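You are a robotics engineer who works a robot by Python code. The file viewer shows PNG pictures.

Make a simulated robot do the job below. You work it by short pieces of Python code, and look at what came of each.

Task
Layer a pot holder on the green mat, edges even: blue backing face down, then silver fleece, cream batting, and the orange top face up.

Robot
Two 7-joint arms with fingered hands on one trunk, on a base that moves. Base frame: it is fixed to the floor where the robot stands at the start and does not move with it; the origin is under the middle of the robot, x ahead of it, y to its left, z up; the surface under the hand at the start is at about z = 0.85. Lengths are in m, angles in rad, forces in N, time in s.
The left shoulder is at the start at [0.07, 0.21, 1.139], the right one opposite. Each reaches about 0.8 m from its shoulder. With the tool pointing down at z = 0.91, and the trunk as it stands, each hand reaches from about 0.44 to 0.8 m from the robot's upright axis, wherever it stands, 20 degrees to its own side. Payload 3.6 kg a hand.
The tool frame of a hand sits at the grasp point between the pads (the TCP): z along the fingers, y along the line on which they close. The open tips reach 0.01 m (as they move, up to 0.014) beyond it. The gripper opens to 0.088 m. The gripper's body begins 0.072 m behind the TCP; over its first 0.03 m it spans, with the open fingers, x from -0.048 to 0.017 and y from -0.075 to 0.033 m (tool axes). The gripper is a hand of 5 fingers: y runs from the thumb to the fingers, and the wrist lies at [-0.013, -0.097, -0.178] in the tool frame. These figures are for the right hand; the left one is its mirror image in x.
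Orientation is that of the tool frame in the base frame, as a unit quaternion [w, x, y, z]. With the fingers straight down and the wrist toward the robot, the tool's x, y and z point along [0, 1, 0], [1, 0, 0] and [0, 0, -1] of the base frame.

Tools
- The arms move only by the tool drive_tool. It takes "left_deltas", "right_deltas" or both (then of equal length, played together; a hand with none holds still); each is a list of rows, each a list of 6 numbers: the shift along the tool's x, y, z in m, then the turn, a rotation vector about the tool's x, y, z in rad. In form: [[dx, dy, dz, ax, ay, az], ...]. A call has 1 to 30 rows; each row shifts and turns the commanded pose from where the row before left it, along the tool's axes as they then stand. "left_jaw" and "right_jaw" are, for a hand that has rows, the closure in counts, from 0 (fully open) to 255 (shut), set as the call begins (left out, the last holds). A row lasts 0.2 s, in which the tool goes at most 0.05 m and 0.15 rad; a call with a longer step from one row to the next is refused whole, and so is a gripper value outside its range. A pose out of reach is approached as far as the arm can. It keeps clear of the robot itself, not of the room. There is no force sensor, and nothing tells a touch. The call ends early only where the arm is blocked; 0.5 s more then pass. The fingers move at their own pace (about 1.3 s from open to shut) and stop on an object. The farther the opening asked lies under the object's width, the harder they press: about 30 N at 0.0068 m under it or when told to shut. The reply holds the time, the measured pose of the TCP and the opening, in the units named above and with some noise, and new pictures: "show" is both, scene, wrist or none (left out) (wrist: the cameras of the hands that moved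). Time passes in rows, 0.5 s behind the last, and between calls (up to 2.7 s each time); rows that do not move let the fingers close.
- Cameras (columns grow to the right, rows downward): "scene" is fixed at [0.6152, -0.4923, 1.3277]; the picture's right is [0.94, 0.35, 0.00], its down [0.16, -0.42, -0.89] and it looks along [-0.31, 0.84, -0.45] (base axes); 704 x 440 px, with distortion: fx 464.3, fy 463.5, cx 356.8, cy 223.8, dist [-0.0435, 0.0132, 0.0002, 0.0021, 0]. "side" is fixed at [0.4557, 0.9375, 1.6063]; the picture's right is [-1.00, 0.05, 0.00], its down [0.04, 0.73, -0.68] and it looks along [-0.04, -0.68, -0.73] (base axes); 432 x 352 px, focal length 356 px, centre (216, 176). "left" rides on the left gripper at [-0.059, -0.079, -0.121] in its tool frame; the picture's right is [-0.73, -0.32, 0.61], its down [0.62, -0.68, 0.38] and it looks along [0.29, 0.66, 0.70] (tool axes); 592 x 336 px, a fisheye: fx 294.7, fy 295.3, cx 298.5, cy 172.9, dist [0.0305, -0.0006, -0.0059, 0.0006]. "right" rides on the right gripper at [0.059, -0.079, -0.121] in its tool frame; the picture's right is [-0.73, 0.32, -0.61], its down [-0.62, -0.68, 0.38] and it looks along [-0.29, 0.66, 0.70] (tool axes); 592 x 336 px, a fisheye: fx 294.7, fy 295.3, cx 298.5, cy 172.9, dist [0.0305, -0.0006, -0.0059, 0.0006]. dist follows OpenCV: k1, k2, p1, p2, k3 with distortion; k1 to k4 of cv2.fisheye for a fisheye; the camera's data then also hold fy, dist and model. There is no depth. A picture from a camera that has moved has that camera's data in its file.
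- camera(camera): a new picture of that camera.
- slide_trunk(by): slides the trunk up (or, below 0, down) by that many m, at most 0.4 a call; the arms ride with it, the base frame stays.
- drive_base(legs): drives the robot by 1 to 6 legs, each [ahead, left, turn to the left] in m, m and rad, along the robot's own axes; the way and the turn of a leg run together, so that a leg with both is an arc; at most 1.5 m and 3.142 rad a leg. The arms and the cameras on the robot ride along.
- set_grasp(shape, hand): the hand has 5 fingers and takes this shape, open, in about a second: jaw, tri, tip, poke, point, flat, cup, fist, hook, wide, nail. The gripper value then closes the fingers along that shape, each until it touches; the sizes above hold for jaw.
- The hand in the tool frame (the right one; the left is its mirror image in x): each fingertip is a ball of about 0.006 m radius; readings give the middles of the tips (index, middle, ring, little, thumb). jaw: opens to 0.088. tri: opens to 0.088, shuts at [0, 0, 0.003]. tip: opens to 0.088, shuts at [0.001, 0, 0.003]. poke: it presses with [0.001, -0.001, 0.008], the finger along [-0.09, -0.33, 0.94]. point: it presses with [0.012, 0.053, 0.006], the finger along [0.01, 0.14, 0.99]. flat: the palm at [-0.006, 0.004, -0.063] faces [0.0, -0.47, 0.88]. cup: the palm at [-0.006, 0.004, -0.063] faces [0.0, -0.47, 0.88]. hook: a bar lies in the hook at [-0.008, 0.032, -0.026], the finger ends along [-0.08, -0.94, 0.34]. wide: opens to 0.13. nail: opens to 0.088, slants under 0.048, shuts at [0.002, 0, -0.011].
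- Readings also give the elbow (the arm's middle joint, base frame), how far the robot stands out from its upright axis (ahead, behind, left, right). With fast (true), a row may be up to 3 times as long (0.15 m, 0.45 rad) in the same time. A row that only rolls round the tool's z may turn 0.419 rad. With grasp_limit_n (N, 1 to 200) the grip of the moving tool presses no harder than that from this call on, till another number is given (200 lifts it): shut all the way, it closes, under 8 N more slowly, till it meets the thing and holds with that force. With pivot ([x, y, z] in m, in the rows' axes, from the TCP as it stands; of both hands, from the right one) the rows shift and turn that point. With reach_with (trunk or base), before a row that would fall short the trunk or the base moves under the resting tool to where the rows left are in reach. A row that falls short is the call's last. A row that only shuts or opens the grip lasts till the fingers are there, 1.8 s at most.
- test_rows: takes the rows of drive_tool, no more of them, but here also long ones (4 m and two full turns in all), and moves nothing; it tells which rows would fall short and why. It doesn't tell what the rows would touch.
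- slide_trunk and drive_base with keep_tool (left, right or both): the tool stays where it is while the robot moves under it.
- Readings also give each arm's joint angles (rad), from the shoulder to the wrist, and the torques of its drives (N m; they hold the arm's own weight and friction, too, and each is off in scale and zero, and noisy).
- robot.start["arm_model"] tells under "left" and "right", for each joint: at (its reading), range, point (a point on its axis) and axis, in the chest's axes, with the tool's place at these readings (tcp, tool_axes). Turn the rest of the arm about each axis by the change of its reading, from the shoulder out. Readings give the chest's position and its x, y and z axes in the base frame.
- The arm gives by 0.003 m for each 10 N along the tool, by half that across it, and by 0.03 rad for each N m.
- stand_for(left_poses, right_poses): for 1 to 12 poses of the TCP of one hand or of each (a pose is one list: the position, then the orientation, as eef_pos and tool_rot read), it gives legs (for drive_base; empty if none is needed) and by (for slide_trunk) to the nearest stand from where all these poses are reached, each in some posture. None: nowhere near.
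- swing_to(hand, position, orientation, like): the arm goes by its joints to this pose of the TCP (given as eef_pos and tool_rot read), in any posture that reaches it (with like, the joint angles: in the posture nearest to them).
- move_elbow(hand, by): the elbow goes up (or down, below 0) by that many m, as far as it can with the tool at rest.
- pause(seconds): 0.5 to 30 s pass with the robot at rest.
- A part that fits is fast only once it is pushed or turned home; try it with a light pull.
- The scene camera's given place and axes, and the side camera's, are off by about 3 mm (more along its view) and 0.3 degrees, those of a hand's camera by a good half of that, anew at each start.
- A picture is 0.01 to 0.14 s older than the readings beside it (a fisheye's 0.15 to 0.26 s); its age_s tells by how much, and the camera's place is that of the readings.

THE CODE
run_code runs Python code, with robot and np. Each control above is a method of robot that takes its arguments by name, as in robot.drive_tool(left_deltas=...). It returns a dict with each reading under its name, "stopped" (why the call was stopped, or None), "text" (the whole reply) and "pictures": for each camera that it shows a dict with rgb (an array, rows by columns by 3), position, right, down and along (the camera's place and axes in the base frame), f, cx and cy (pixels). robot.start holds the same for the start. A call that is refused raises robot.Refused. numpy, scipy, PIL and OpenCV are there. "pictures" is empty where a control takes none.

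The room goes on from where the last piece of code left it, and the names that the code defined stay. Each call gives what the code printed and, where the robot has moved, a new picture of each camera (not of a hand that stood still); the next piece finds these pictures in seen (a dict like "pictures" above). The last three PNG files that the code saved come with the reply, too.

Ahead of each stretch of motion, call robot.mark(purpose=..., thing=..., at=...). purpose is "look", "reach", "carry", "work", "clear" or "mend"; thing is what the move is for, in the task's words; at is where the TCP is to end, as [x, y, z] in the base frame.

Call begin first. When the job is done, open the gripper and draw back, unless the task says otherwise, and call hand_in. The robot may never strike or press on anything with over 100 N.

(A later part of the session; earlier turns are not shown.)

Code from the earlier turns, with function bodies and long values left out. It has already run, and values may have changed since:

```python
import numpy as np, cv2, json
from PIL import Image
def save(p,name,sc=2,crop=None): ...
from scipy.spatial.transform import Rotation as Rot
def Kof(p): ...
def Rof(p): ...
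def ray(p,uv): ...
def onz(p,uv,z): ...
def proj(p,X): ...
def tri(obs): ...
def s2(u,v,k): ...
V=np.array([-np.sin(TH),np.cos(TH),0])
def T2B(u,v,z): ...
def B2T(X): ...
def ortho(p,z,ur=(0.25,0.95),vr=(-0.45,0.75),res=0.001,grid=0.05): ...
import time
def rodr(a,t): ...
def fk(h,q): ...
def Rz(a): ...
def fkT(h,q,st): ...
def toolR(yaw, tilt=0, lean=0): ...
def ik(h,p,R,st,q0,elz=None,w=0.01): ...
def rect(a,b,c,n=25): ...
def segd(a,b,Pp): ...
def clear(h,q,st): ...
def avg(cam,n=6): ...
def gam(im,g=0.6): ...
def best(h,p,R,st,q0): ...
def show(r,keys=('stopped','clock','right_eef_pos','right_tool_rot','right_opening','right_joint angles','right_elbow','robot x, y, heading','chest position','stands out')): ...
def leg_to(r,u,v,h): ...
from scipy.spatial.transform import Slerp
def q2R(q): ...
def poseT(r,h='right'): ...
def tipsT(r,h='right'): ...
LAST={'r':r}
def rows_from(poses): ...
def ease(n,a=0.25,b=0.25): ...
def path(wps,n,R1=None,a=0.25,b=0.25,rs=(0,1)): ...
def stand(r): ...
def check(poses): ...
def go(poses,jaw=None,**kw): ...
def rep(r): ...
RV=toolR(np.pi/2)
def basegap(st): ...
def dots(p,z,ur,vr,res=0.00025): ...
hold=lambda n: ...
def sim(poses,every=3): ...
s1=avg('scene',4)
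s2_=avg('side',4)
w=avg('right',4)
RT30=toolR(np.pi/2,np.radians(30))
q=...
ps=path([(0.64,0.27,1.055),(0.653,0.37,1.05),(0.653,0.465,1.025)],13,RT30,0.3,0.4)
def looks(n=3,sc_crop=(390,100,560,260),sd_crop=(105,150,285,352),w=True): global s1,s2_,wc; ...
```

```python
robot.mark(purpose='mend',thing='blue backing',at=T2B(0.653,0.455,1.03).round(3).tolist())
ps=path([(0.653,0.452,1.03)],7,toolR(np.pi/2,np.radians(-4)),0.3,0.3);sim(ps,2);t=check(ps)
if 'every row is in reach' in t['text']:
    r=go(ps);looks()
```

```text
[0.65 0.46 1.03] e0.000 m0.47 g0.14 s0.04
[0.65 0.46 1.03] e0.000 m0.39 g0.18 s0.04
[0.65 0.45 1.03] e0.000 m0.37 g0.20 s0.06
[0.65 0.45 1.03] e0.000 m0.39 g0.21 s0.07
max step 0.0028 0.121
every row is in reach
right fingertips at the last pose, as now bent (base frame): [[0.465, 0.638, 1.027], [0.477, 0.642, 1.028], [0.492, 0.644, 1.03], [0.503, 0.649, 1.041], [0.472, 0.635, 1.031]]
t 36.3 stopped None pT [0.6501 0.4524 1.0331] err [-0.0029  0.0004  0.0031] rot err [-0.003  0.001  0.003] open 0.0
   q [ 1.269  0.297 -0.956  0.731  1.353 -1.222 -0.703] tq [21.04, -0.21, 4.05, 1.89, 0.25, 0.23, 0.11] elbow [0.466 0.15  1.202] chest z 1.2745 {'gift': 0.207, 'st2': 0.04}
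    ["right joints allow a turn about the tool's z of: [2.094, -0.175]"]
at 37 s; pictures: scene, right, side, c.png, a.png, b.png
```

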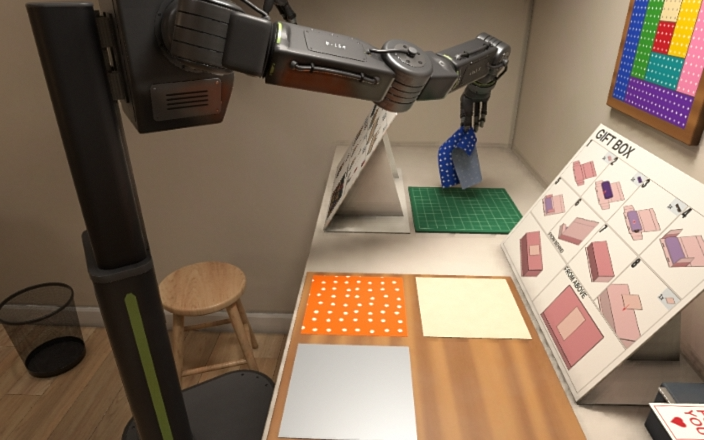

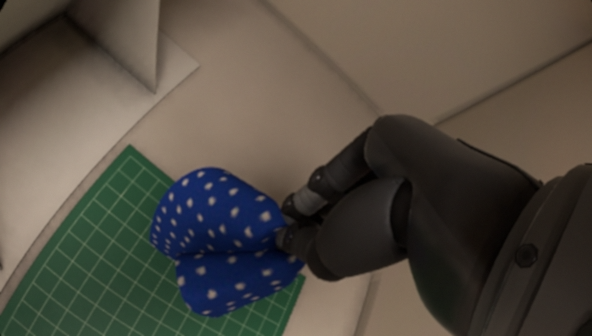

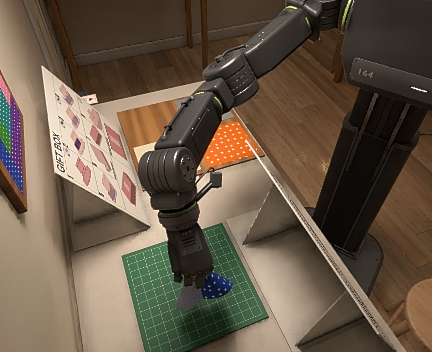

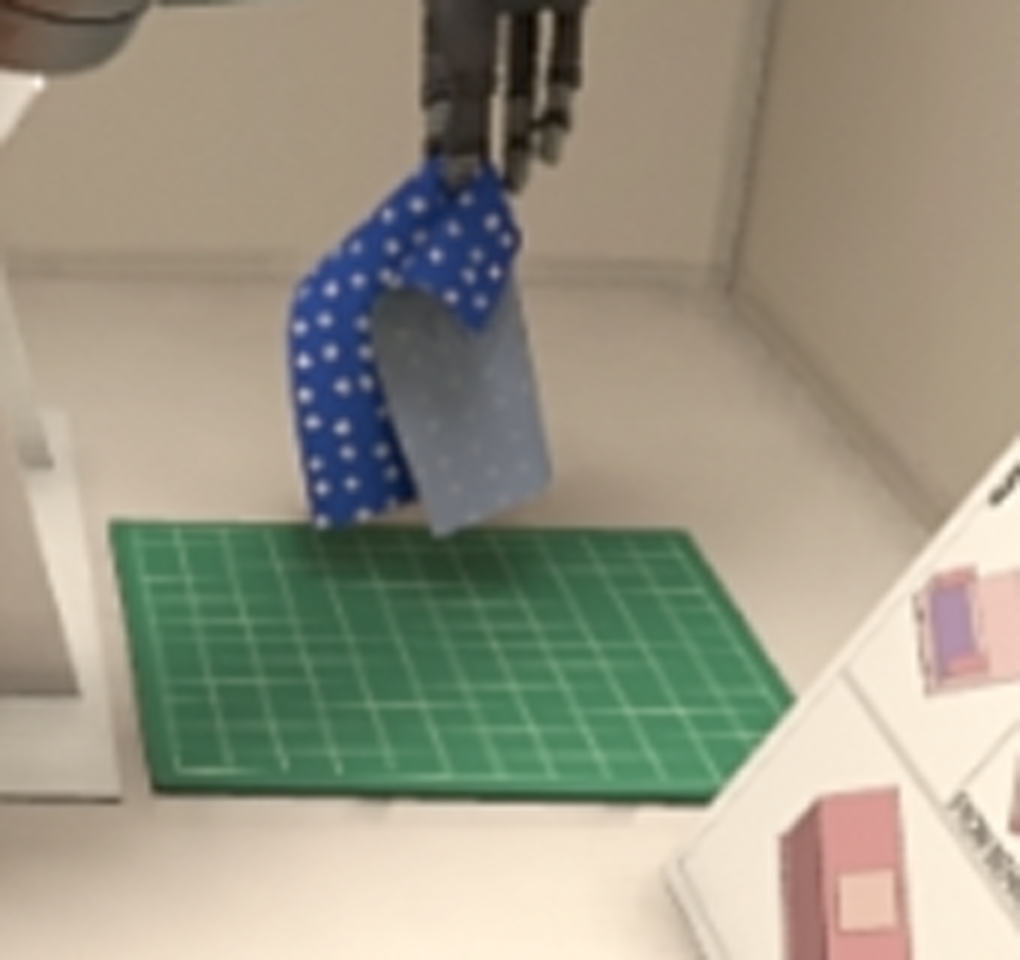

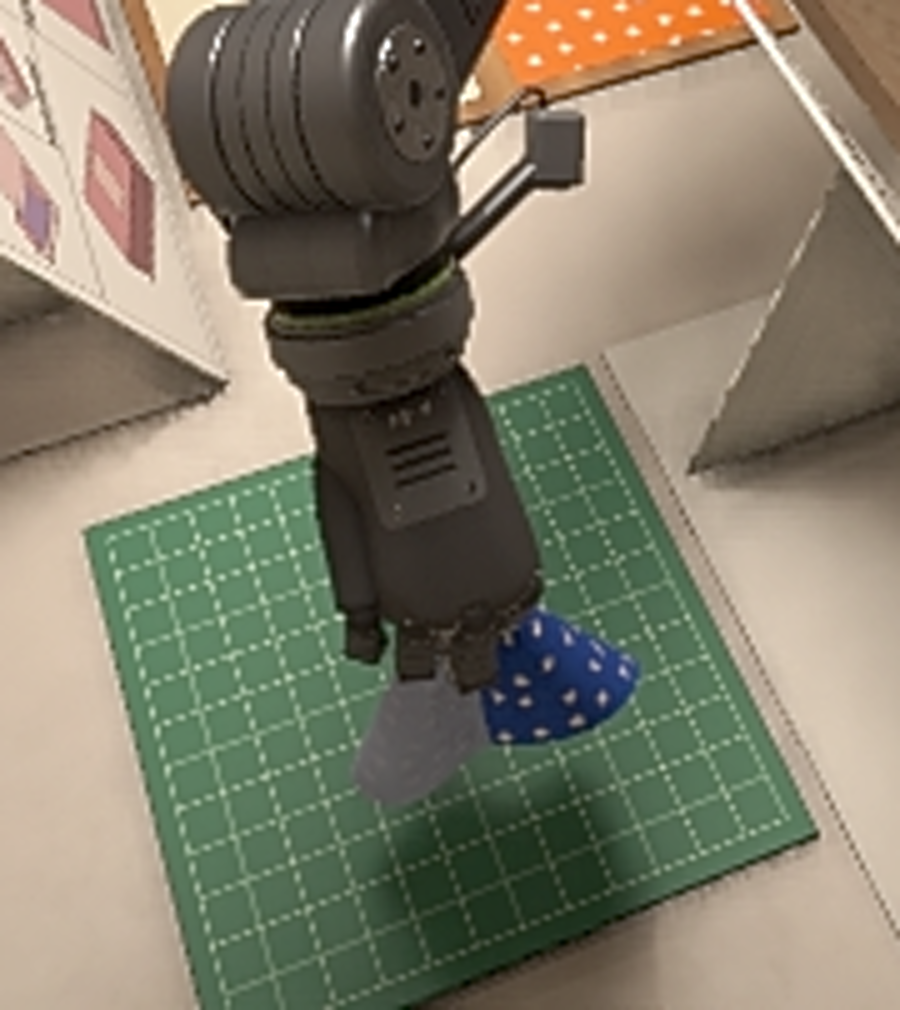

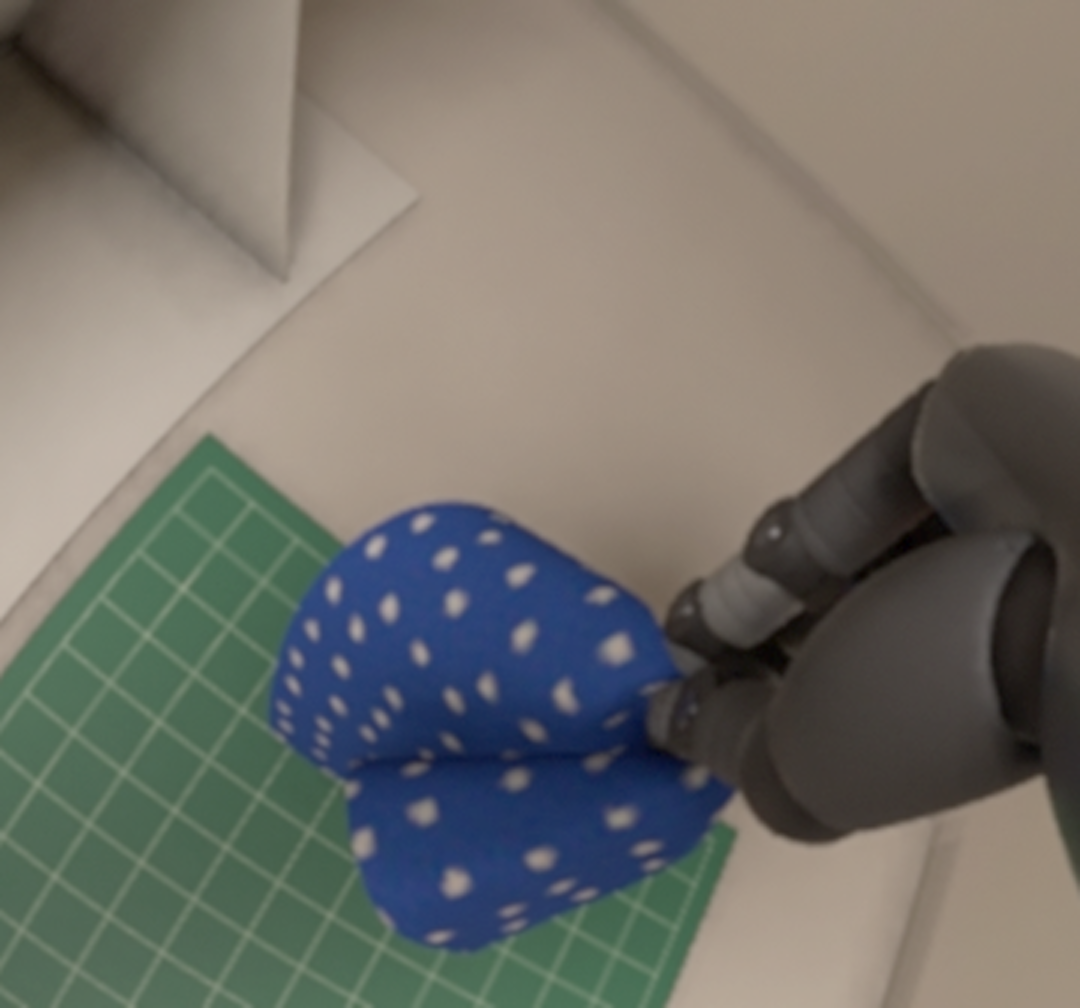

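```python
def T(obs): 
    X,e=tri(obs);return B2T(X).round(3),e
print('near bottom',T([(s1,(443.7,188.3)),(wc,(153,245))]))
print('ridge bottom',T([(s1,(482,181)),(s2_,(177,306))]))
print('near wing bend',T([(s1,(438.5,150)),(s2_,(232.5,284))]))
for nm,uv in dict(farbottom=(463,189.5),farwingtip=(470,155.5),farbend=(453,150)).items():
    d=ray(s1,uv)[0];o=np.array(s1['position']);print(nm)
    for v in(0.38,0.40,0.42,0.44,0.46):
        t=(v-o@V)/(d@V);X=o+t*d;print('   ',B2T(X).round(3),'dist to pinch',np.linalg.norm(B2T(X)-poseT(r)[0]).round(3),proj(wc,X).round(0),proj(s2_,X).round(0))
save(gam(wc['rgb'],0.6),'b.png',6,(140,160,320,330))
```

```text
near bottom (array([0.608, 0.433, 0.883]), [0.0015, 0.0015])
ridge bottom (array([0.7  , 0.438, 0.902]), [0.0045, 0.0045])
near wing bend (array([0.591, 0.468, 0.973]), [0.0024, 0.0024])
farbottom
    [0.647 0.38  0.902] dist to pinch 0.15 [[164. 322.]] [[190. 273.]]
    [0.651 0.4   0.894] dist to pinch 0.149 [[178. 304.]] [[192. 283.]]
    [0.656 0.42  0.885] dist to pinch 0.151 [[190. 288.]] [[193. 294.]]
    [0.66  0.44  0.877] dist to pinch 0.157 [[202. 272.]] [[194. 305.]]
    [0.664 0.46  0.869] dist to pinch 0.165 [[212. 258.]] [[196. 316.]]
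farwingtip
    [0.655 0.38  0.987] dist to pinch 0.086 [[203. 345.]] [[184. 253.]]
    [0.659 0.4   0.981] dist to pinch 0.074 [[221. 318.]] [[186. 264.]]
    [0.664 0.42  0.974] dist to pinch 0.068 [[237. 294.]] [[187. 275.]]
    [0.668 0.44  0.968] dist to pinch 0.069 [[251. 272.]] [[188. 287.]]
    [0.672 0.46  0.961] dist to pinch 0.075 [[263. 253.]] [[190. 298.]]
farbend
    [0.614 0.38  1.   ] dist to pinch 0.087 [[144. 311.]] [[203. 243.]]
    [0.618 0.4   0.994] dist to pinch 0.073 [[167. 282.]] [[205. 254.]]
    [0.621 0.42  0.988] dist to pinch 0.063 [[188. 256.]] [[207. 264.]]
    [0.625 0.44  0.981] dist to pinch 0.059 [[207. 234.]] [[209. 276.]]
    [0.629 0.46  0.975] dist to pinch 0.062 [[223. 215.]] [[211. 287.]]
at 37 s; pictures: b.png
```

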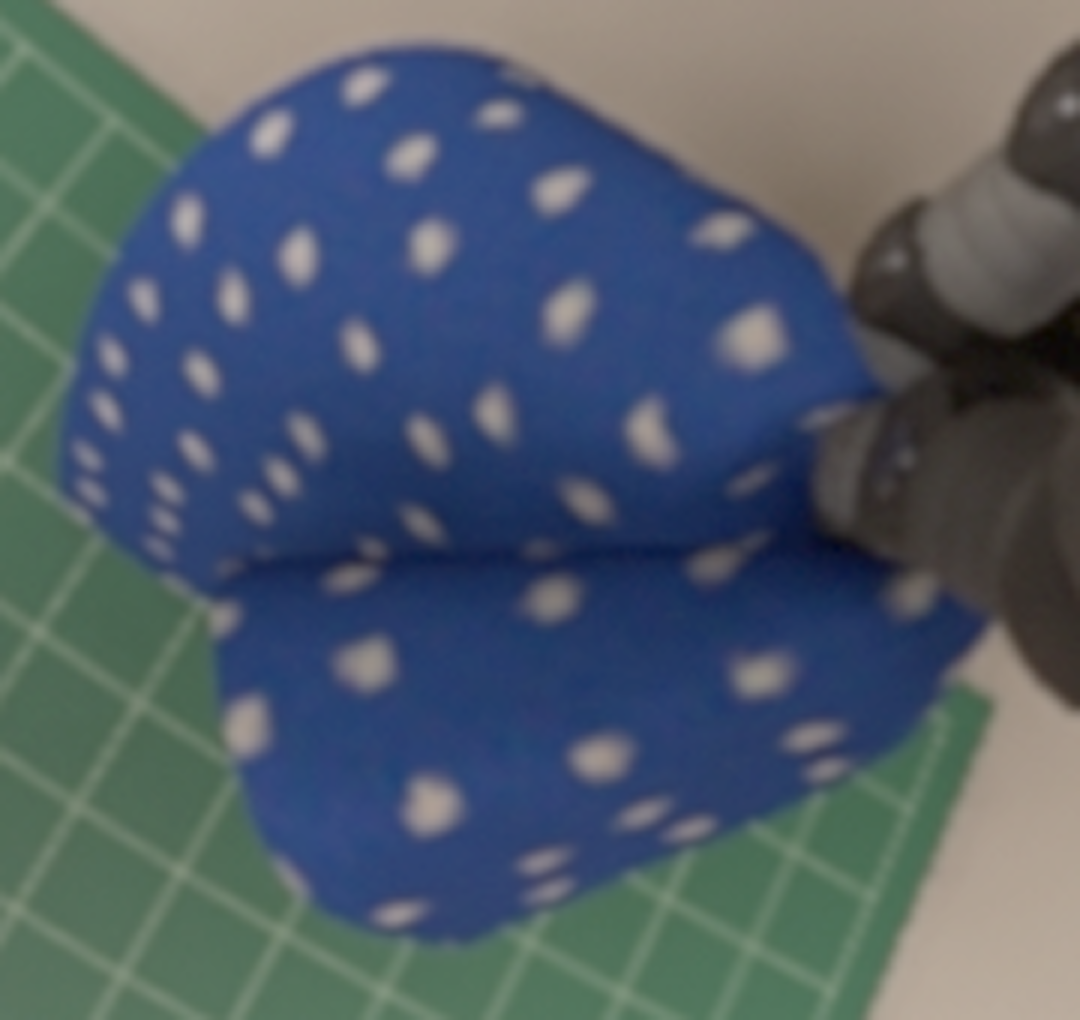

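```python
src=r'''
import numpy as np
from scipy.linalg import solveh_banded, cho_factor, cho_solve
class Cloth:
    def __init__(s,L=0.177,N=13,Lg=0.03,mu=0.6,ks=3e4,shear=0.1,diag=0,damp=3.0,th=0.001):
        s.N=N;s.L=L;s.mu=mu;s.damp=damp;s.th=th;h=L/(N-1);s.h=h
        a=np.linspace(-L/2,L/2,N);uu,vv=np.meshgrid(a,a,indexing='ij')
        s.M=np.c_[uu.ravel(),vv.ravel()];s.x=np.c_[s.M,np.zeros(N*N)];s.v=np.zeros_like(s.x)
        F=[]
        for i in range(N-1):
            for j in range(N-1):
                a,b,c,d=i*N+j,(i+1)*N+j,(i+1)*N+j+1,i*N+j+1
                k=(i+j)%2 if diag==2 else diag
                F+=[(a,b,c),(a,c,d)] if k==0 else [(a,b,d),(b,c,d)]
        s.F=np.array(F);s.m=np.zeros(N*N);np.add.at(s.m,s.F.ravel(),h*h/6)   # unit areal density
        E={}
        for f in F:
            for k in range(3): E.setdefault(tuple(sorted((f[k],f[(k+1)%3]))),[]).append((f[k],f[(k+1)%3],f[(k+2)%3]))
        s.E=np.array(list(E));s.l0=np.linalg.norm(s.M[s.E[:,0]]-s.M[s.E[:,1]],axis=1)
        s.k=np.where(s.l0>1.1*h,ks*shear,ks)*0.01
        H=[(v[0][0],v[0][1],v[0][2],v[1][2]) for v in E.values() if len(v)==2];s.H=np.array(H)
        le=np.linalg.norm(s.M[s.H[:,0]]-s.M[s.H[:,1]],axis=1);s.kb=9.81*Lg**3*le**2/(h*h)
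        D=np.linalg.norm(s.M[:,None]-s.M[None],axis=2);s.far=np.triu(D>2.3*h)
        s.att=[];s.z0=0.;s.lam=np.zeros(N*N);s.n=N*N*3;s.selfr=0.55*h
    def bary(s,m):
        N=s.N;g=(np.array(m)+s.L/2)/s.h;i=int(np.clip(g[0],0,N-2));j=int(np.clip(g[1],0,N-2));a,b=g[0]-i,g[1]-j
        return np.array([i*N+j,(i+1)*N+j,(i+1)*N+j+1,i*N+j+1]),np.array([(1-a)*(1-b),a*(1-b),a*b,(1-a)*b])
    def at(s,m):
        i,w=s.bary(m);return w@s.x[i]
    def ang(s,x,grad=False):
        x0,x1,x2,x3=[x[s.H[:,k]] for k in range(4)];e=x1-x0;le=np.linalg.norm(e,axis=1);eh=e/le[:,None]
        n1=np.cross(e,x2-x0);n2=np.cross(x3-x0,e);a1=(n1*n1).sum(1);a2=(n2*n2).sum(1)
        t=np.arctan2((np.cross(n1,n2)*eh).sum(1),(n1*n2).sum(1))
        if not grad:return t
        g2=-n1*(le/a1)[:,None];g3=-n2*(le/a2)[:,None]
        p2=((x2-x0)*eh).sum(1)/le;p3=((x3-x0)*eh).sum(1)/le
        g0=-(1-p2)[:,None]*g2-(1-p3)[:,None]*g3;g1=-p2[:,None]*g2-p3[:,None]*g3
        return t,np.concatenate([g0,g1,g2,g3],1)
    def step(s,dt,att=(),it=3):
        x0=s.x;xt=x0+dt*s.v/(1+dt*s.damp)+dt*dt*np.array([0,0,-9.81]);m=s.m/dt**2;kc=30.;n=s.n;ka=300.
        zc=s.z0+s.th;fn=s.mu*s.lam;ev=2e-3*dt
        D=np.linalg.norm(x0[:,None]-x0[None],axis=2);P=np.argwhere(s.far&(D<s.selfr+0.006));kss=3.
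        def en(x):
            e=0.5*(m*((x-xt)**2).sum(1)).sum()+0.5*(s.k*(np.linalg.norm(x[s.E[:,0]]-x[s.E[:,1]],axis=1)-s.l0)**2).sum()+0.5*(s.kb*s.ang(x)**2).sum()
            e+=0.5*kc*(np.maximum(zc-x[:,2],0)**2).sum()+(fn*np.sqrt(((x-x0)[:,:2]**2).sum(1)+ev**2)).sum()
            for i,w,p,W in att: d=w@x[i]-p;e+=0.5*ka*d@W@d
            if len(P): e+=0.5*kss*(np.maximum(s.selfr-np.linalg.norm(x[P[:,0]]-x[P[:,1]],axis=1),0)**2).sum()
            return e
        def dof(I): return (I[:,:,None]*3+np.arange(3)).reshape(len(I),-1)
        x=x0+dt*s.v;x[:,2]=np.maximum(x[:,2],np.minimum(x0[:,2],zc)-1e-5);e0=en(x)
        for _ in range(it):
            g=(m[:,None]*(x-xt));II=[];VV=[]
            def add(d,Hh): II.append((d[:,:,None]*n+d[:,None,:]).ravel());VV.append(Hh.ravel())
            d=x[s.E[:,0]]-x[s.E[:,1]];l=np.linalg.norm(d,axis=1);u=d/l[:,None];f=(s.k*(l-s.l0))[:,None]*u
            np.add.at(g,s.E[:,0],f);np.add.at(g,s.E[:,1],-f)
            uu=u[:,:,None]*u[:,None,:];K=s.k[:,None,None]*(uu+np.maximum(1-s.l0/l,0)[:,None,None]*(np.eye(3)-uu))
            add(dof(s.E),np.block([[K,-K],[-K,K]]))
            t,G=s.ang(x,True);dH=dof(s.H);g=g.ravel()+np.bincount(dH.ravel(),((s.kb*t)[:,None]*G).ravel(),n);add(dH,s.kb[:,None,None]*G[:,:,None]*G[:,None,:])
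            g=g.reshape(-1,3);dg=np.repeat(m[:,None],3,1)
            pen=zc-x[:,2];g[:,2]-=kc*np.maximum(pen,0);dg[:,2]+=kc*(pen>0)
            dx=(x-x0)[:,:2];c=fn/np.sqrt((dx**2).sum(1)+ev**2);g[:,:2]+=c[:,None]*dx;dg[:,:2]+=c[:,None]
            for i,w,p,W in att:
                g[i]+=ka*w[:,None]*(W@(w@x[i]-p));add(dof(i[None]),ka*np.kron(np.outer(w,w),W)[None])
            if len(P):
                d=x[P[:,0]]-x[P[:,1]];l=np.linalg.norm(d,axis=1);k=l<s.selfr
                if k.any():
                    u=d[k]/l[k,None];f=kss*(l[k]-s.selfr)[:,None]*u;np.add.at(g,P[k,0],f);np.add.at(g,P[k,1],-f)
                    K=kss*u[:,:,None]*u[:,None,:];z=0*K;add(dof(P[k]),np.block([[K,z],[z,K]]))
            I=np.concatenate(II);Vv=np.concatenate(VV);r,c=I//n,I%n;bw=(2*s.N+3)*3;ok=(r>=c)&(r-c<=bw)
            ab=np.bincount((r-c)[ok]*n+c[ok],Vv[ok],(bw+1)*n).reshape(bw+1,n);ab[0]+=dg.ravel()
            p=-solveh_banded(ab,g.ravel(),lower=True,check_finite=False).reshape(-1,3);a=1.
            for k in range(7):
                e1=en(x+a*p)
                if e1<e0: x=x+a*p;e0=e1;break
                a*=0.4
            if np.abs(a*p).max()<2e-6:break
        s.lam=0.5*s.lam+0.5*np.minimum(kc*np.maximum(zc-x[:,2],0),40*9.81*s.m);s.v=(x-x0)/dt;s.x=x
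'''
open('cl.py','w').write(src)
import importlib,sys,os
sys.path.insert(0,os.getcwd());import cl;importlib.reload(cl)
c=cl.Cloth();x=c.x+np.random.randn(*c.x.shape)*1e-3;t,G=c.ang(x,True);e=np.zeros_like(x);e[c.H[5,0],2]=1e-7
print((c.ang(x+e)-t)[5]/1e-7,G[5,2],os.cpu_count())
t0=time.time();c.x[:,2]=0.003
for i in range(30):c.step(0.01)
print(time.time()-t0,c.x[:,2].mean())
try:
    import matplotlib;print('mpl')
except Exception as ex: print(ex)
```

```text
64.08114290118449 64.08120806030078 2
0.3431992530822754 0.0009393811656804751
No module named 'matplotlib'
at 37 s; pictures: none, as the robot has not moved
```

```python
import copy
I3=np.eye(3)
class Grip:
    # mt: material point under thumb; fingers d further along +v (material); R0 hand yaw +v
    def __init__(s,c,a,bt,d,xf=(0.005,-0.009)):
        s.c=c;s.d=d;s.pts=[(c.bary((a,bt)),0.,-1)]+[(c.bary((a-x,bt+d)),x,1) for x in xf]
        s.mid=[(c.bary((a,bt+0.011)),-1)]+[(c.bary((a-x,bt+d-0.011)),1) for x in xf]
    def att(s,p,R,cl_):
        y=(1-cl_)*s.d/2+cl_*0.004;o=[]
        for (i,w),x,sg in s.pts:o.append((i,w,p+R@np.array([x,sg*y,0.008]),I3*0.3))
        if cl_>0.8:
            Y=np.outer(R[:,1],R[:,1])
            for (i,w),sg in s.mid:o.append((i,w,p+R[:,1]*sg*(0.002+(1-cl_)*0.02),Y*0.3*(cl_-0.8)/0.2))
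        return o
def newcloth(L,cen,z0,**kw):
    c=cl.Cloth(L=L,**kw);c.x[:,:2]+=cen;c.z0=z0;c.x[:,2]=z0+c.th;c.lam=9.81*c.m;return c
def close(c,g,p,R,bc,dt=0.02):
    c.x[:,2]+=0.003*np.exp(-((c.M[:,1]-bc)/0.012)**2)*np.exp(-(c.M[:,0]/0.06)**2)
    for k in range(30):c.step(dt,g.att(p,R,min(1,(k+1)/25)),4)
    g.p,g.R=np.array(p),R
def mv(c,g,p1,R1,T,dt=0.02,settle=0.):
    n=int(T/dt);s=ease(n,.3,.3);sl=Slerp([0,1],Rot.from_matrix([g.R,R1]));p1=np.array(p1,float)
    for k in range(n):c.step(dt,g.att(g.p+(p1-g.p)*s[k],sl(min(s[k],1)).as_matrix(),1),3)
    g.p,g.R=p1,R1
    for k in range(int(settle/dt)):c.step(dt,g.att(p1,R1,1),3)
def free(c,T,dt=0.02):
    for k in range(int(T/dt)):c.step(dt,(),3)
def draw(c,size=240,span=0.26,cen=None,txt=''):
    cen=c.x.mean(0) if cen is None else np.array(cen);out=[]
    for rt,up in [((0,-1,0),(1,0,0)),((1,0,0),(0,0.42,0.91)),((0,-1,0),(0,0,1))]:
        rt=np.array(rt,float);up=np.array(up,float);tw=np.cross(rt,up);im=np.full((size,size,3),235,np.uint8)
        X=c.x-cen;P2=np.c_[size/2+X@rt/span*size,size/2-X@up/span*size]
        n=np.cross(c.x[c.F[:,1]]-c.x[c.F[:,0]],c.x[c.F[:,2]]-c.x[c.F[:,0]]);n/=np.linalg.norm(n,axis=1,keepdims=True)
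        if up[2]==1: y=int(size/2-(c.z0-cen[2])/span*size);cv2.line(im,(0,y),(size,y),(0,150,0),1)
        for f in np.argsort((X@tw)[c.F].mean(1)):
            d=n[f]@tw;col=np.array((40,80,255) if d>0 else (200,190,190))*(0.35+0.65*abs(d))
            cv2.fillConvexPoly(im,(P2[c.F[f]]*8).astype(np.int32),col.tolist(),cv2.LINE_AA,3)
        N=c.N;b=list(range(N))+list(range(N-1,N*N,N))+list(range(N*N-1,N*N-N-1,-1))+list(range(N*N-N,-1,-N))
        cv2.polylines(im,[(P2[b]*8).astype(np.int32)],False,(255,0,0),1,cv2.LINE_AA,3);out.append(im)
    cv2.putText(out[0],txt,(2,12),0,0.42,(0,0,0),1)
    return np.vstack(out)
def corners(c): N=c.N;return c.x[[0,N*N-N,N-1,N*N-1]]   # near-right, far-right, near-left, far-left (material)
def replay(Lg,**kw):
    c=newcloth(0.177,(0.592,-0.2145),0.858,Lg=Lg,**kw);g=Grip(c,0,0.0885-0.052,0.049);ims=[]
    close(c,g,np.array([0.592,-0.1535,0.867]),RV,0.061);ims.append(draw(c,txt='Lg %.3f pinch'%Lg))
    mv(c,g,(0.592,-0.1535,0.92),RV,0.8,settle=0.2);ims.append(draw(c,txt='5cm'));print(corners(c).round(3).tolist())
    mv(c,g,(0.592,-0.13,1.05),RV,1.2);g.p=g.p;mv(c,g,(0.615,0.18,1.055),RV,1.6,settle=0.6);ims.append(draw(c,txt='hang'));print(corners(c).round(3).tolist())
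    mv(c,g,(0.65,0.464,1.028),RT30,1.8,settle=0.6);ims.append(draw(c,txt='tilt30'))
    mv(c,g,(0.65,0.452,1.033),toolR(np.pi/2,-0.07),1.0,settle=0.6);ims.append(draw(c,txt='back'));print(corners(c).round(3).tolist())
    return c,g,np.hstack(ims)
t0=time.time()
for i,Lg in enumerate((0.02,0.03)):
    c,g,im=replay(Lg);Image.fromarray(im).save('s%d.png'%i);print(time.time()-t0)
```

```text
[[0.505, -0.271, 0.859], [0.681, -0.265, 0.859], [0.523, -0.108, 0.894], [0.671, -0.116, 0.909]]
[[0.595, 0.138, 0.895], [0.637, 0.186, 0.89], [0.54, 0.212, 1.022], [0.692, 0.21, 1.031]]
[[0.628, 0.411, 0.873], [0.672, 0.454, 0.869], [0.578, 0.487, 0.998], [0.725, 0.486, 1.01]]
12.085253715515137
[[0.503, -0.265, 0.859], [0.68, -0.261, 0.859], [0.513, -0.119, 0.899], [0.671, -0.115, 0.921]]
[[0.538, 0.162, 0.909], [0.683, 0.17, 0.903], [0.532, 0.182, 1.023], [0.703, 0.189, 1.05]]
[[0.572, 0.431, 0.888], [0.719, 0.439, 0.882], [0.567, 0.455, 1.001], [0.738, 0.462, 1.028]]
23.02684998512268
at 37 s; pictures: s0.png, s1.png
```

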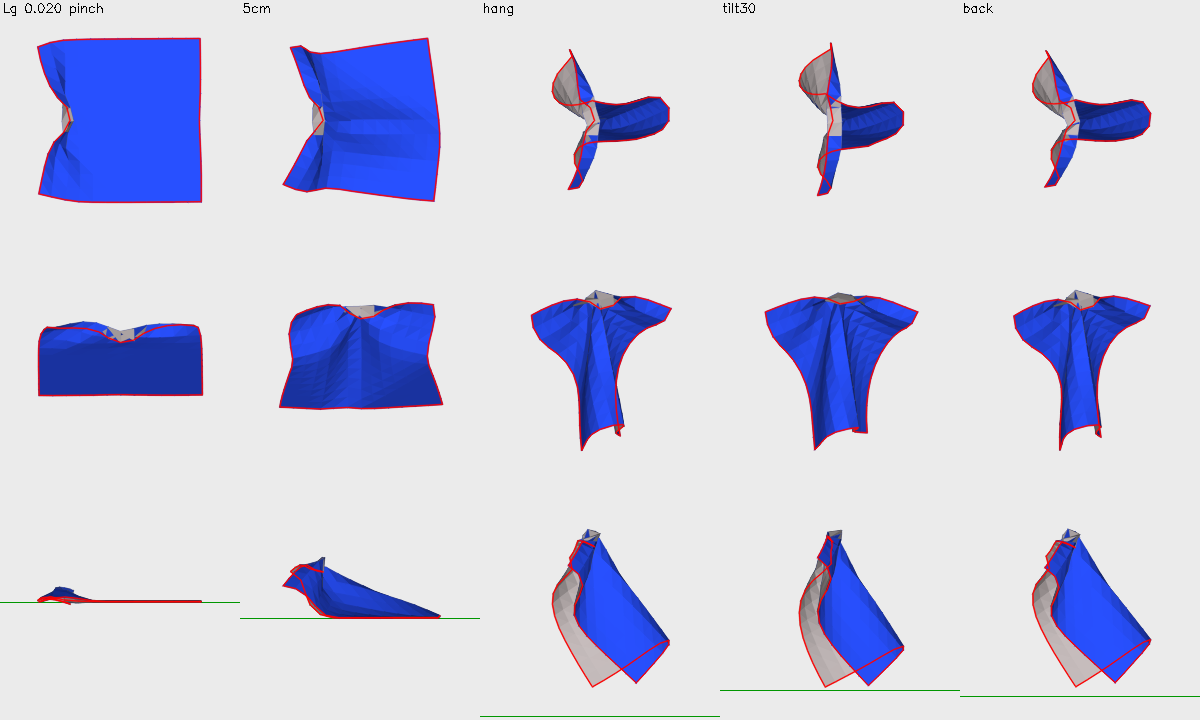

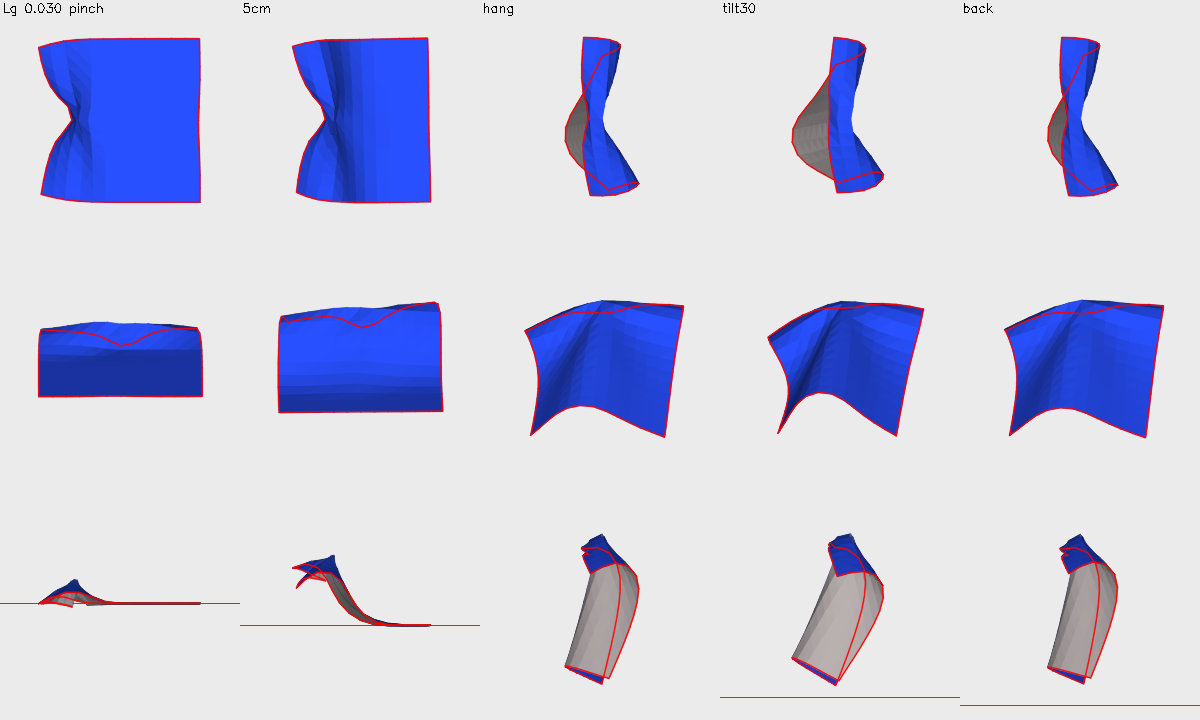

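```python
class Grip2(Grip):
    def __init__(s,c,a,bt,d,xf=(0.0,),k=0.3,km=0.3):
        super().__init__(c,a,bt,d,xf);s.k=k;s.km=km
    def att(s,p,R,cl_):
        o=super().att(p,R,cl_);n=len(s.pts)
        return [(i,w,q,W*(s.k if j<n else s.km)/0.3) for j,(i,w,q,W) in enumerate(o)]
def replay(Lg,km=0.3,selfr=0.3,**kw):
    c=newcloth(0.177,(0.592,-0.2145),0.858,Lg=Lg,**kw);c.selfr=selfr*c.h;g=Grip2(c,0,0.0885-0.052,0.049,km=km);ims=[]
    close(c,g,np.array([0.592,-0.1535,0.867]),RV,0.061)
    mv(c,g,(0.592,-0.1535,0.92),RV,0.8,settle=0.2);ims.append(draw(c,200,txt='%.3f %s'%(Lg,kw)))
    mv(c,g,(0.592,-0.13,1.05),RV,1.2);mv(c,g,(0.615,0.18,1.055),RV,1.6,settle=0.6);ims.append(draw(c,200,txt='hang'));print((corners(c)-g.p).round(3).tolist())
    mv(c,g,(0.65,0.464,1.028),RT30,1.8,settle=0.6)
    mv(c,g,(0.65,0.452,1.033),toolR(np.pi/2,-0.07),1.0,settle=0.6);ims.append(draw(c,200,txt='back'));print('  ',(corners(c)-g.p).round(3).tolist())
    return c,g,np.hstack(ims)
t0=time.time();RES=[]
for kw in [dict(Lg=0.02,km=0.0),dict(Lg=0.024,km=0.0,shear=0.003),dict(Lg=0.018,km=0.1,shear=0.003),dict(Lg=0.022,km=0.1,ks=2e3,shear=0.02,diag=2)]:
    RES.append(replay(**kw));print(time.time()-t0)
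Image.fromarray(np.hstack([RES[0][2],RES[1][2]])).save('s0.png');Image.fromarray(np.hstack([RES[2][2],RES[3][2]])).save('s1.png')
```

```text
[[-0.024, -0.024, -0.164], [0.023, -0.024, -0.162], [-0.05, 0.06, -0.045], [0.029, 0.081, -0.032]]
   [[-0.024, -0.025, -0.164], [0.023, -0.027, -0.161], [-0.05, 0.059, -0.045], [0.029, 0.08, -0.033]]
9.385430574417114
[[0.001, -0.046, -0.197], [-0.0, 0.011, -0.193], [-0.055, 0.007, -0.059], [-0.032, 0.063, -0.057]]
   [[0.006, -0.065, -0.175], [-0.024, 0.001, -0.175], [0.041, 0.032, -0.076], [0.029, 0.068, -0.049]]
20.80256485939026
[[-0.011, -0.056, -0.196], [0.018, 0.003, -0.191], [-0.001, 0.039, -0.083], [-0.008, 0.06, -0.074]]
   [[0.011, -0.067, -0.174], [-0.016, -0.016, -0.174], [-0.01, 0.021, -0.092], [-0.017, 0.067, -0.064]]
32.12344837188721
[[0.005, -0.016, -0.196], [-0.026, -0.05, -0.196], [-0.054, 0.009, -0.064], [0.007, 0.039, -0.088]]
   [[0.0, -0.025, -0.174], [-0.037, -0.043, -0.174], [-0.053, 0.018, -0.068], [0.029, 0.039, -0.082]]
42.81946563720703
at 37 s; pictures: s0.png, s1.png
```

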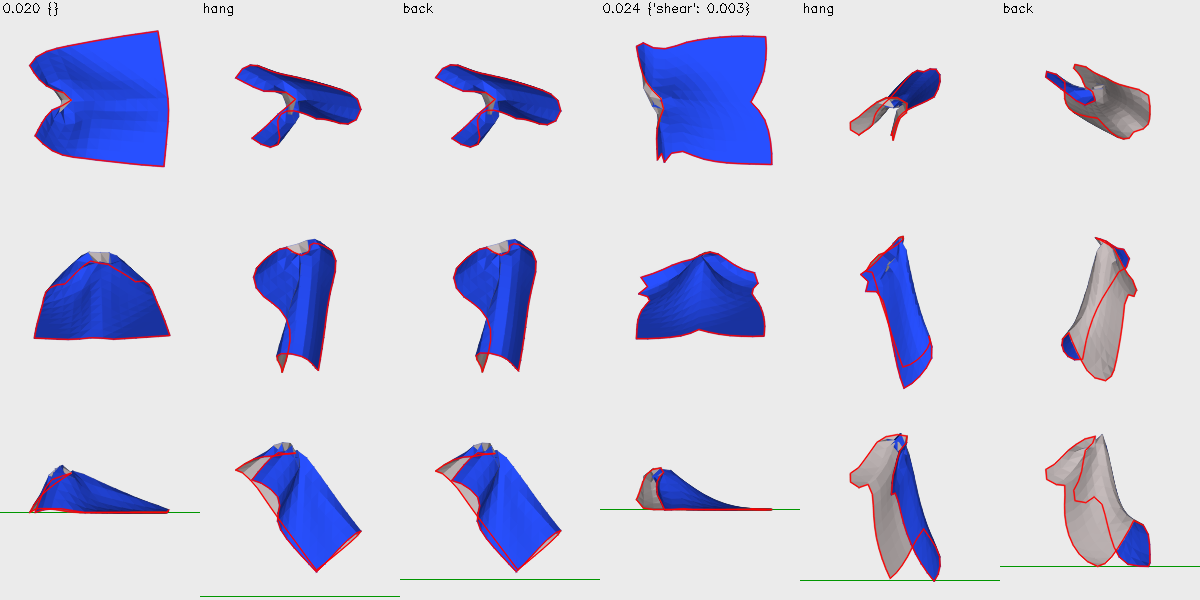

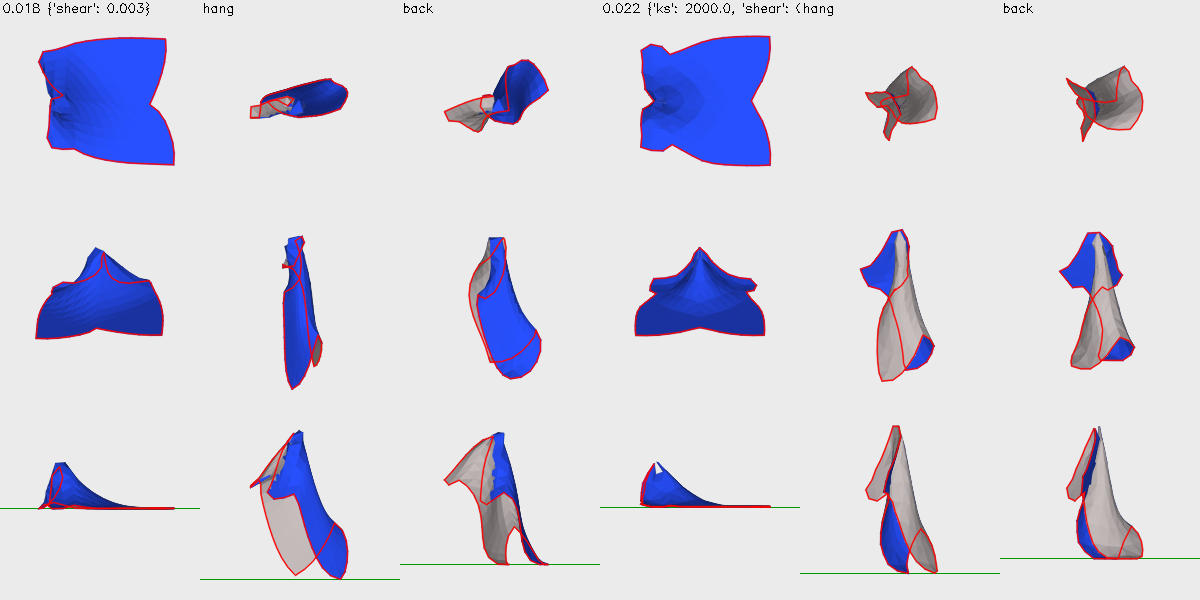

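```python
t0=time.time();RES=[]
for kw in [dict(Lg=0.022,km=0.0,ks=1e5,shear=1),dict(Lg=0.026,km=0.0,ks=1e5,shear=1),dict(Lg=0.018,km=0.0,ks=2e5,shear=1,N=11),dict(Lg=0.023,km=0.3,ks=1e5,shear=1,diag=1)]:
    RES.append(replay(**kw));print(time.time()-t0)
Image.fromarray(np.hstack([RES[0][2],RES[1][2]])).save('s0.png');Image.fromarray(np.hstack([RES[2][2],RES[3][2]])).save('s1.png')
print('real hang: [-0.068,-0.012,-0.14],[0.059,-0.04,-0.148],[0,0.01,-0.07],[0.013,0,-0.07]; back: [-0.042,-0.019,-0.15],[0.007,-0.022,-0.153]')
```

```text
[[-0.044, -0.013, -0.157], [0.007, 0.023, -0.162], [-0.026, -0.043, -0.076], [0.074, 0.038, -0.04]]
   [[-0.044, -0.017, -0.157], [0.005, 0.021, -0.162], [-0.023, -0.046, -0.075], [0.073, 0.04, -0.04]]
9.941905498504639
[[-0.052, -0.022, -0.154], [0.029, 0.028, -0.158], [-0.052, -0.043, -0.058], [0.078, 0.042, -0.02]]
   [[-0.052, -0.027, -0.154], [0.026, 0.027, -0.158], [-0.049, -0.047, -0.058], [0.076, 0.044, -0.021]]
18.57542324066162
[[-0.013, -0.051, -0.158], [0.032, -0.008, -0.161], [-0.007, 0.044, -0.079], [-0.045, 0.02, -0.074]]
   [[-0.008, -0.053, -0.157], [0.033, -0.009, -0.16], [-0.013, 0.041, -0.08], [-0.048, 0.014, -0.073]]
25.86194133758545
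[[0.019, 0.02, -0.16], [0.026, -0.043, -0.155], [-0.037, 0.078, -0.036], [-0.009, -0.049, -0.075]]
   [[0.02, 0.016, -0.16], [0.024, -0.047, -0.154], [-0.035, 0.078, -0.037], [-0.012, -0.05, -0.074]]
36.57511234283447
real hang: [-0.068,-0.012,-0.14],[0.059,-0.04,-0.148],[0,0.01,-0.07],[0.013,0,-0.07]; back: [-0.042,-0.019,-0.15],[0.007,-0.022,-0.153]
at 37 s; pictures: s0.png, s1.png
```

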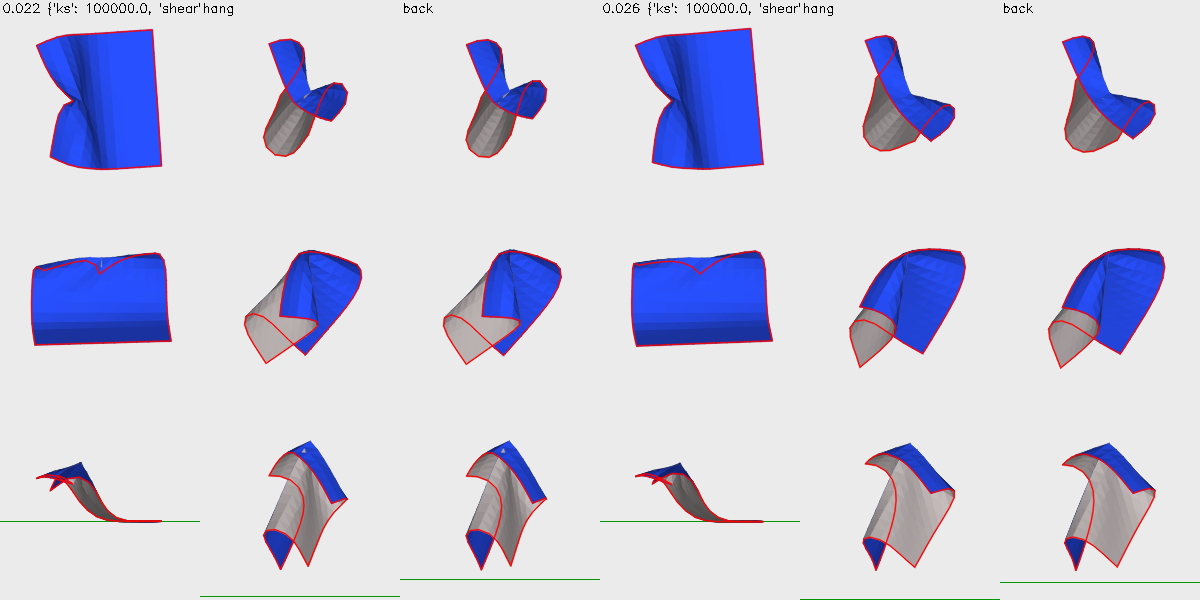

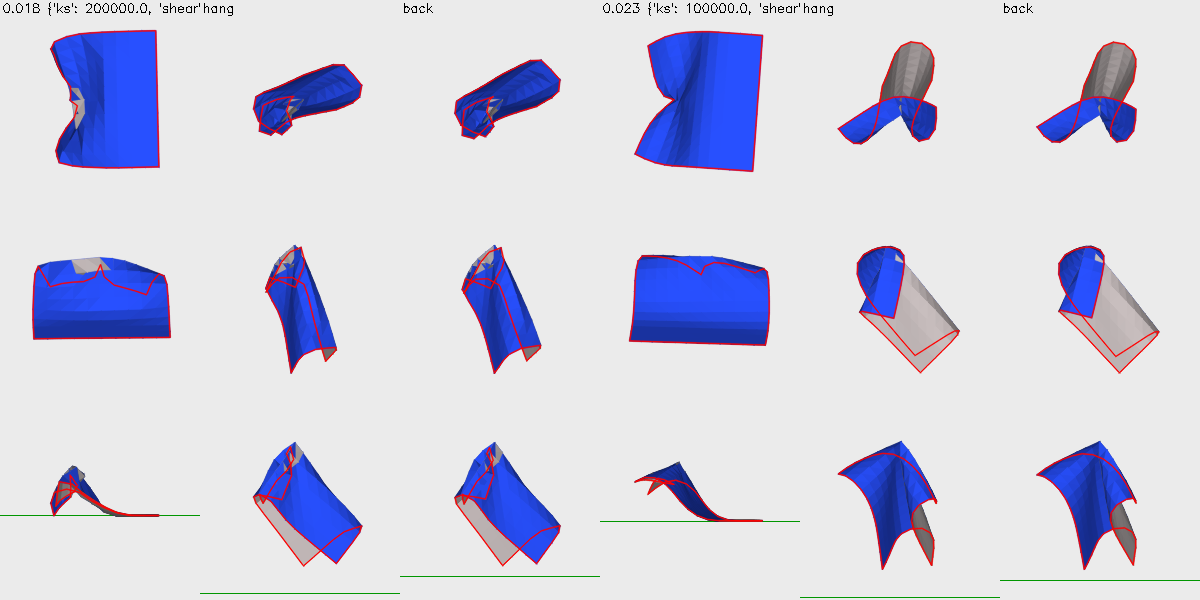

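```python
def conestate(Lg,diag=1,km=0.3,mu=0.6,N=13):
    c=newcloth(0.177,(0.592,-0.2145),0.858,Lg=Lg,ks=1e5,shear=1,diag=diag,mu=mu,N=N);c.selfr=0.45*c.h;g=Grip2(c,0,0.0885-0.052,0.049,xf=(0.004,-0.004),km=km)
    close(c,g,np.array([0.592,-0.1535,0.867]),RV,0.061)
    mv(c,g,(0.592,-0.1535,0.92),RV,0.6);mv(c,g,(0.592,-0.16,1.033),toolR(np.pi/2,-0.07),1.0)
    d=np.array([0.65,0.452,1.033])-g.p;c.x+=d;g.p=g.p+d;c.z0=0.855
    tg=[((-0.0885,-0.0885),(0.608,0.433,0.883)),((0.0885,-0.0885),(0.657,0.43,0.88)),((0.01,-0.0885),(0.695,0.478,0.90)),((-0.0885,0.0885),(0.645,0.475,0.955)),((0.0885,0.0885),(0.66,0.41,0.97))]
    st=[c.at(m) for m,_ in tg]
    for k in range(50):
        a=min(1,k/35);c.step(0.02,g.att(g.p,g.R,1)+[(*c.bary(m),s0*(1-a)+a*np.array(p),I3*0.002) for (m,p),s0 in zip(tg,st)],3)
    im0=draw(c,200,txt='guided');mv(c,g,g.p,g.R,0.04,settle=1.0)
    print((corners(c)-g.p).round(3).tolist())
    return c,g,np.hstack([im0,draw(c,200,txt='free %.3f'%Lg)])
t0=time.time()
ENS=[conestate(0.02),conestate(0.023),conestate(0.021,diag=2,km=0.05)];print(time.time()-t0)
Image.fromarray(np.hstack([e[2] for e in ENS])).save('s0.png')
```

```text
[[-0.061, -0.003, -0.15], [0.04, -0.079, -0.134], [-0.07, 0.053, -0.019], [0.069, -0.018, -0.036]]
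[[-0.058, -0.018, -0.151], [0.058, -0.026, -0.15], [-0.086, 0.02, -0.017], [0.076, -0.007, -0.039]]
[[-0.038, -0.012, -0.159], [0.039, -0.011, -0.159], [-0.076, 0.004, -0.041], [0.076, 0.005, -0.042]]
18.86871600151062
at 37 s; pictures: s0.png
```

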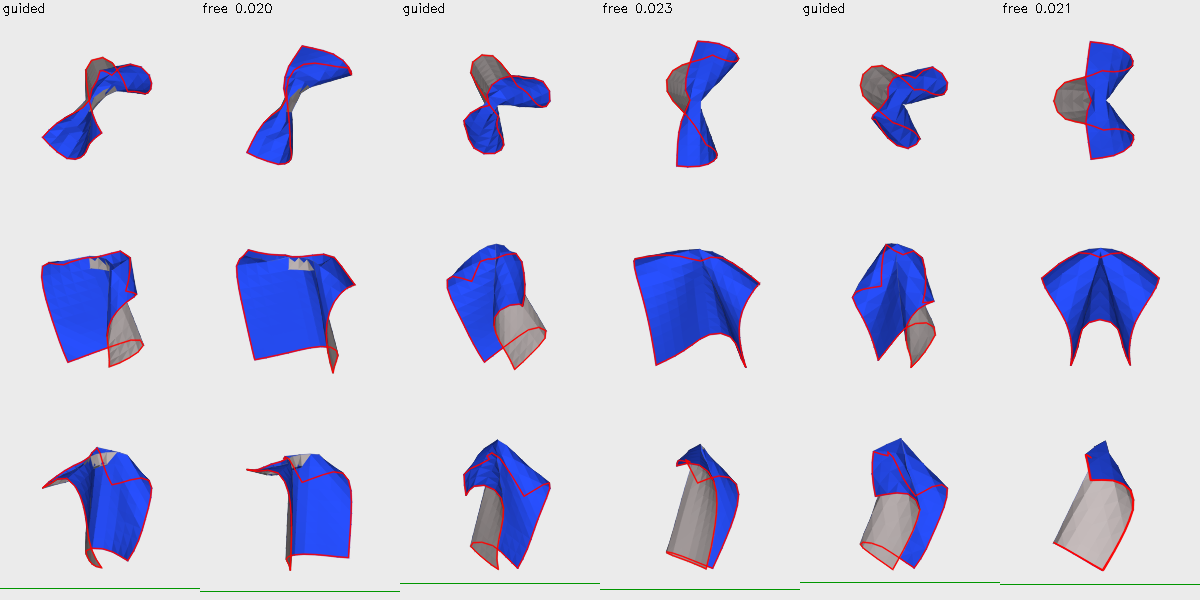

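```python
def conestate(Lg,diag=1,km=0.3,mu=0.6,N=13,xf=(0.,)):
    c=newcloth(0.177,(0.592,-0.2145),0.858,Lg=Lg,ks=1e5,shear=1,diag=diag,mu=mu,N=N);c.selfr=0.3*c.h;g=Grip2(c,0,0.0885-0.052,0.049,xf=xf,km=km)
    close(c,g,np.array([0.592,-0.1535,0.867]),RV,0.061)
    mv(c,g,(0.592,-0.1535,0.92),RV,0.6);mv(c,g,(0.592,-0.16,1.033),toolR(np.pi/2,-0.07),1.0)
    d=np.array([0.65,0.452,1.033])-g.p;c.x+=d;g.p=g.p+d;c.z0=0.855
    tg=[((-0.0885,-0.0885),(0.608,0.433,0.883)),((0.0885,-0.0885),(0.657,0.43,0.88)),((0.01,-0.0885),(0.695,0.478,0.90)),((-0.0885,0.0885),(0.645,0.485,0.955)),((0.0885,0.0885),(0.66,0.41,0.97))]
    st=[c.at(m) for m,_ in tg]
    for k in range(50):
        a=min(1,k/35);c.step(0.02,g.att(g.p,g.R,1)+[(*c.bary(m),s0*(1-a)+a*np.array(p),I3*0.002) for (m,p),s0 in zip(tg,st)],3)
    mv(c,g,g.p,g.R,0.04,settle=1.2)
    print((corners(c)-g.p).round(3).tolist())
    return c,g,draw(c,200,txt='free %.3f d%d km%.2f'%(Lg,diag,km))
t0=time.time()
ENS=[conestate(0.02),conestate(0.023),conestate(0.018,diag=2),conestate(0.02,diag=0),conestate(0.017,diag=1,N=11),conestate(0.017,diag=1,xf=(0.002,-0.002))];print(time.time()-t0)
Image.fromarray(np.hstack([e[2] for e in ENS])).save('s0.png')
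```

```text
[[-0.026, -0.022, -0.159], [0.041, -0.003, -0.156], [-0.016, 0.056, -0.071], [-0.014, 0.061, -0.066]]
[[-0.034, -0.021, -0.158], [0.053, 0.0, -0.153], [-0.03, 0.06, -0.063], [-0.012, 0.065, -0.062]]
[[0.013, 0.01, -0.162], [0.012, -0.018, -0.162], [-0.033, 0.057, -0.068], [-0.001, -0.053, -0.072]]
[[0.033, -0.038, -0.155], [0.018, 0.026, -0.158], [-0.046, 0.007, -0.082], [-0.041, -0.01, -0.083]]
[[-0.022, -0.009, -0.163], [0.015, -0.018, -0.151], [0.009, 0.014, -0.091], [-0.001, 0.021, -0.087]]
[[-0.035, -0.038, -0.155], [0.045, 0.009, -0.149], [-0.062, 0.051, -0.039], [0.055, -0.028, -0.05]]
29.796488285064697
at 37 s; pictures: s0.png
```

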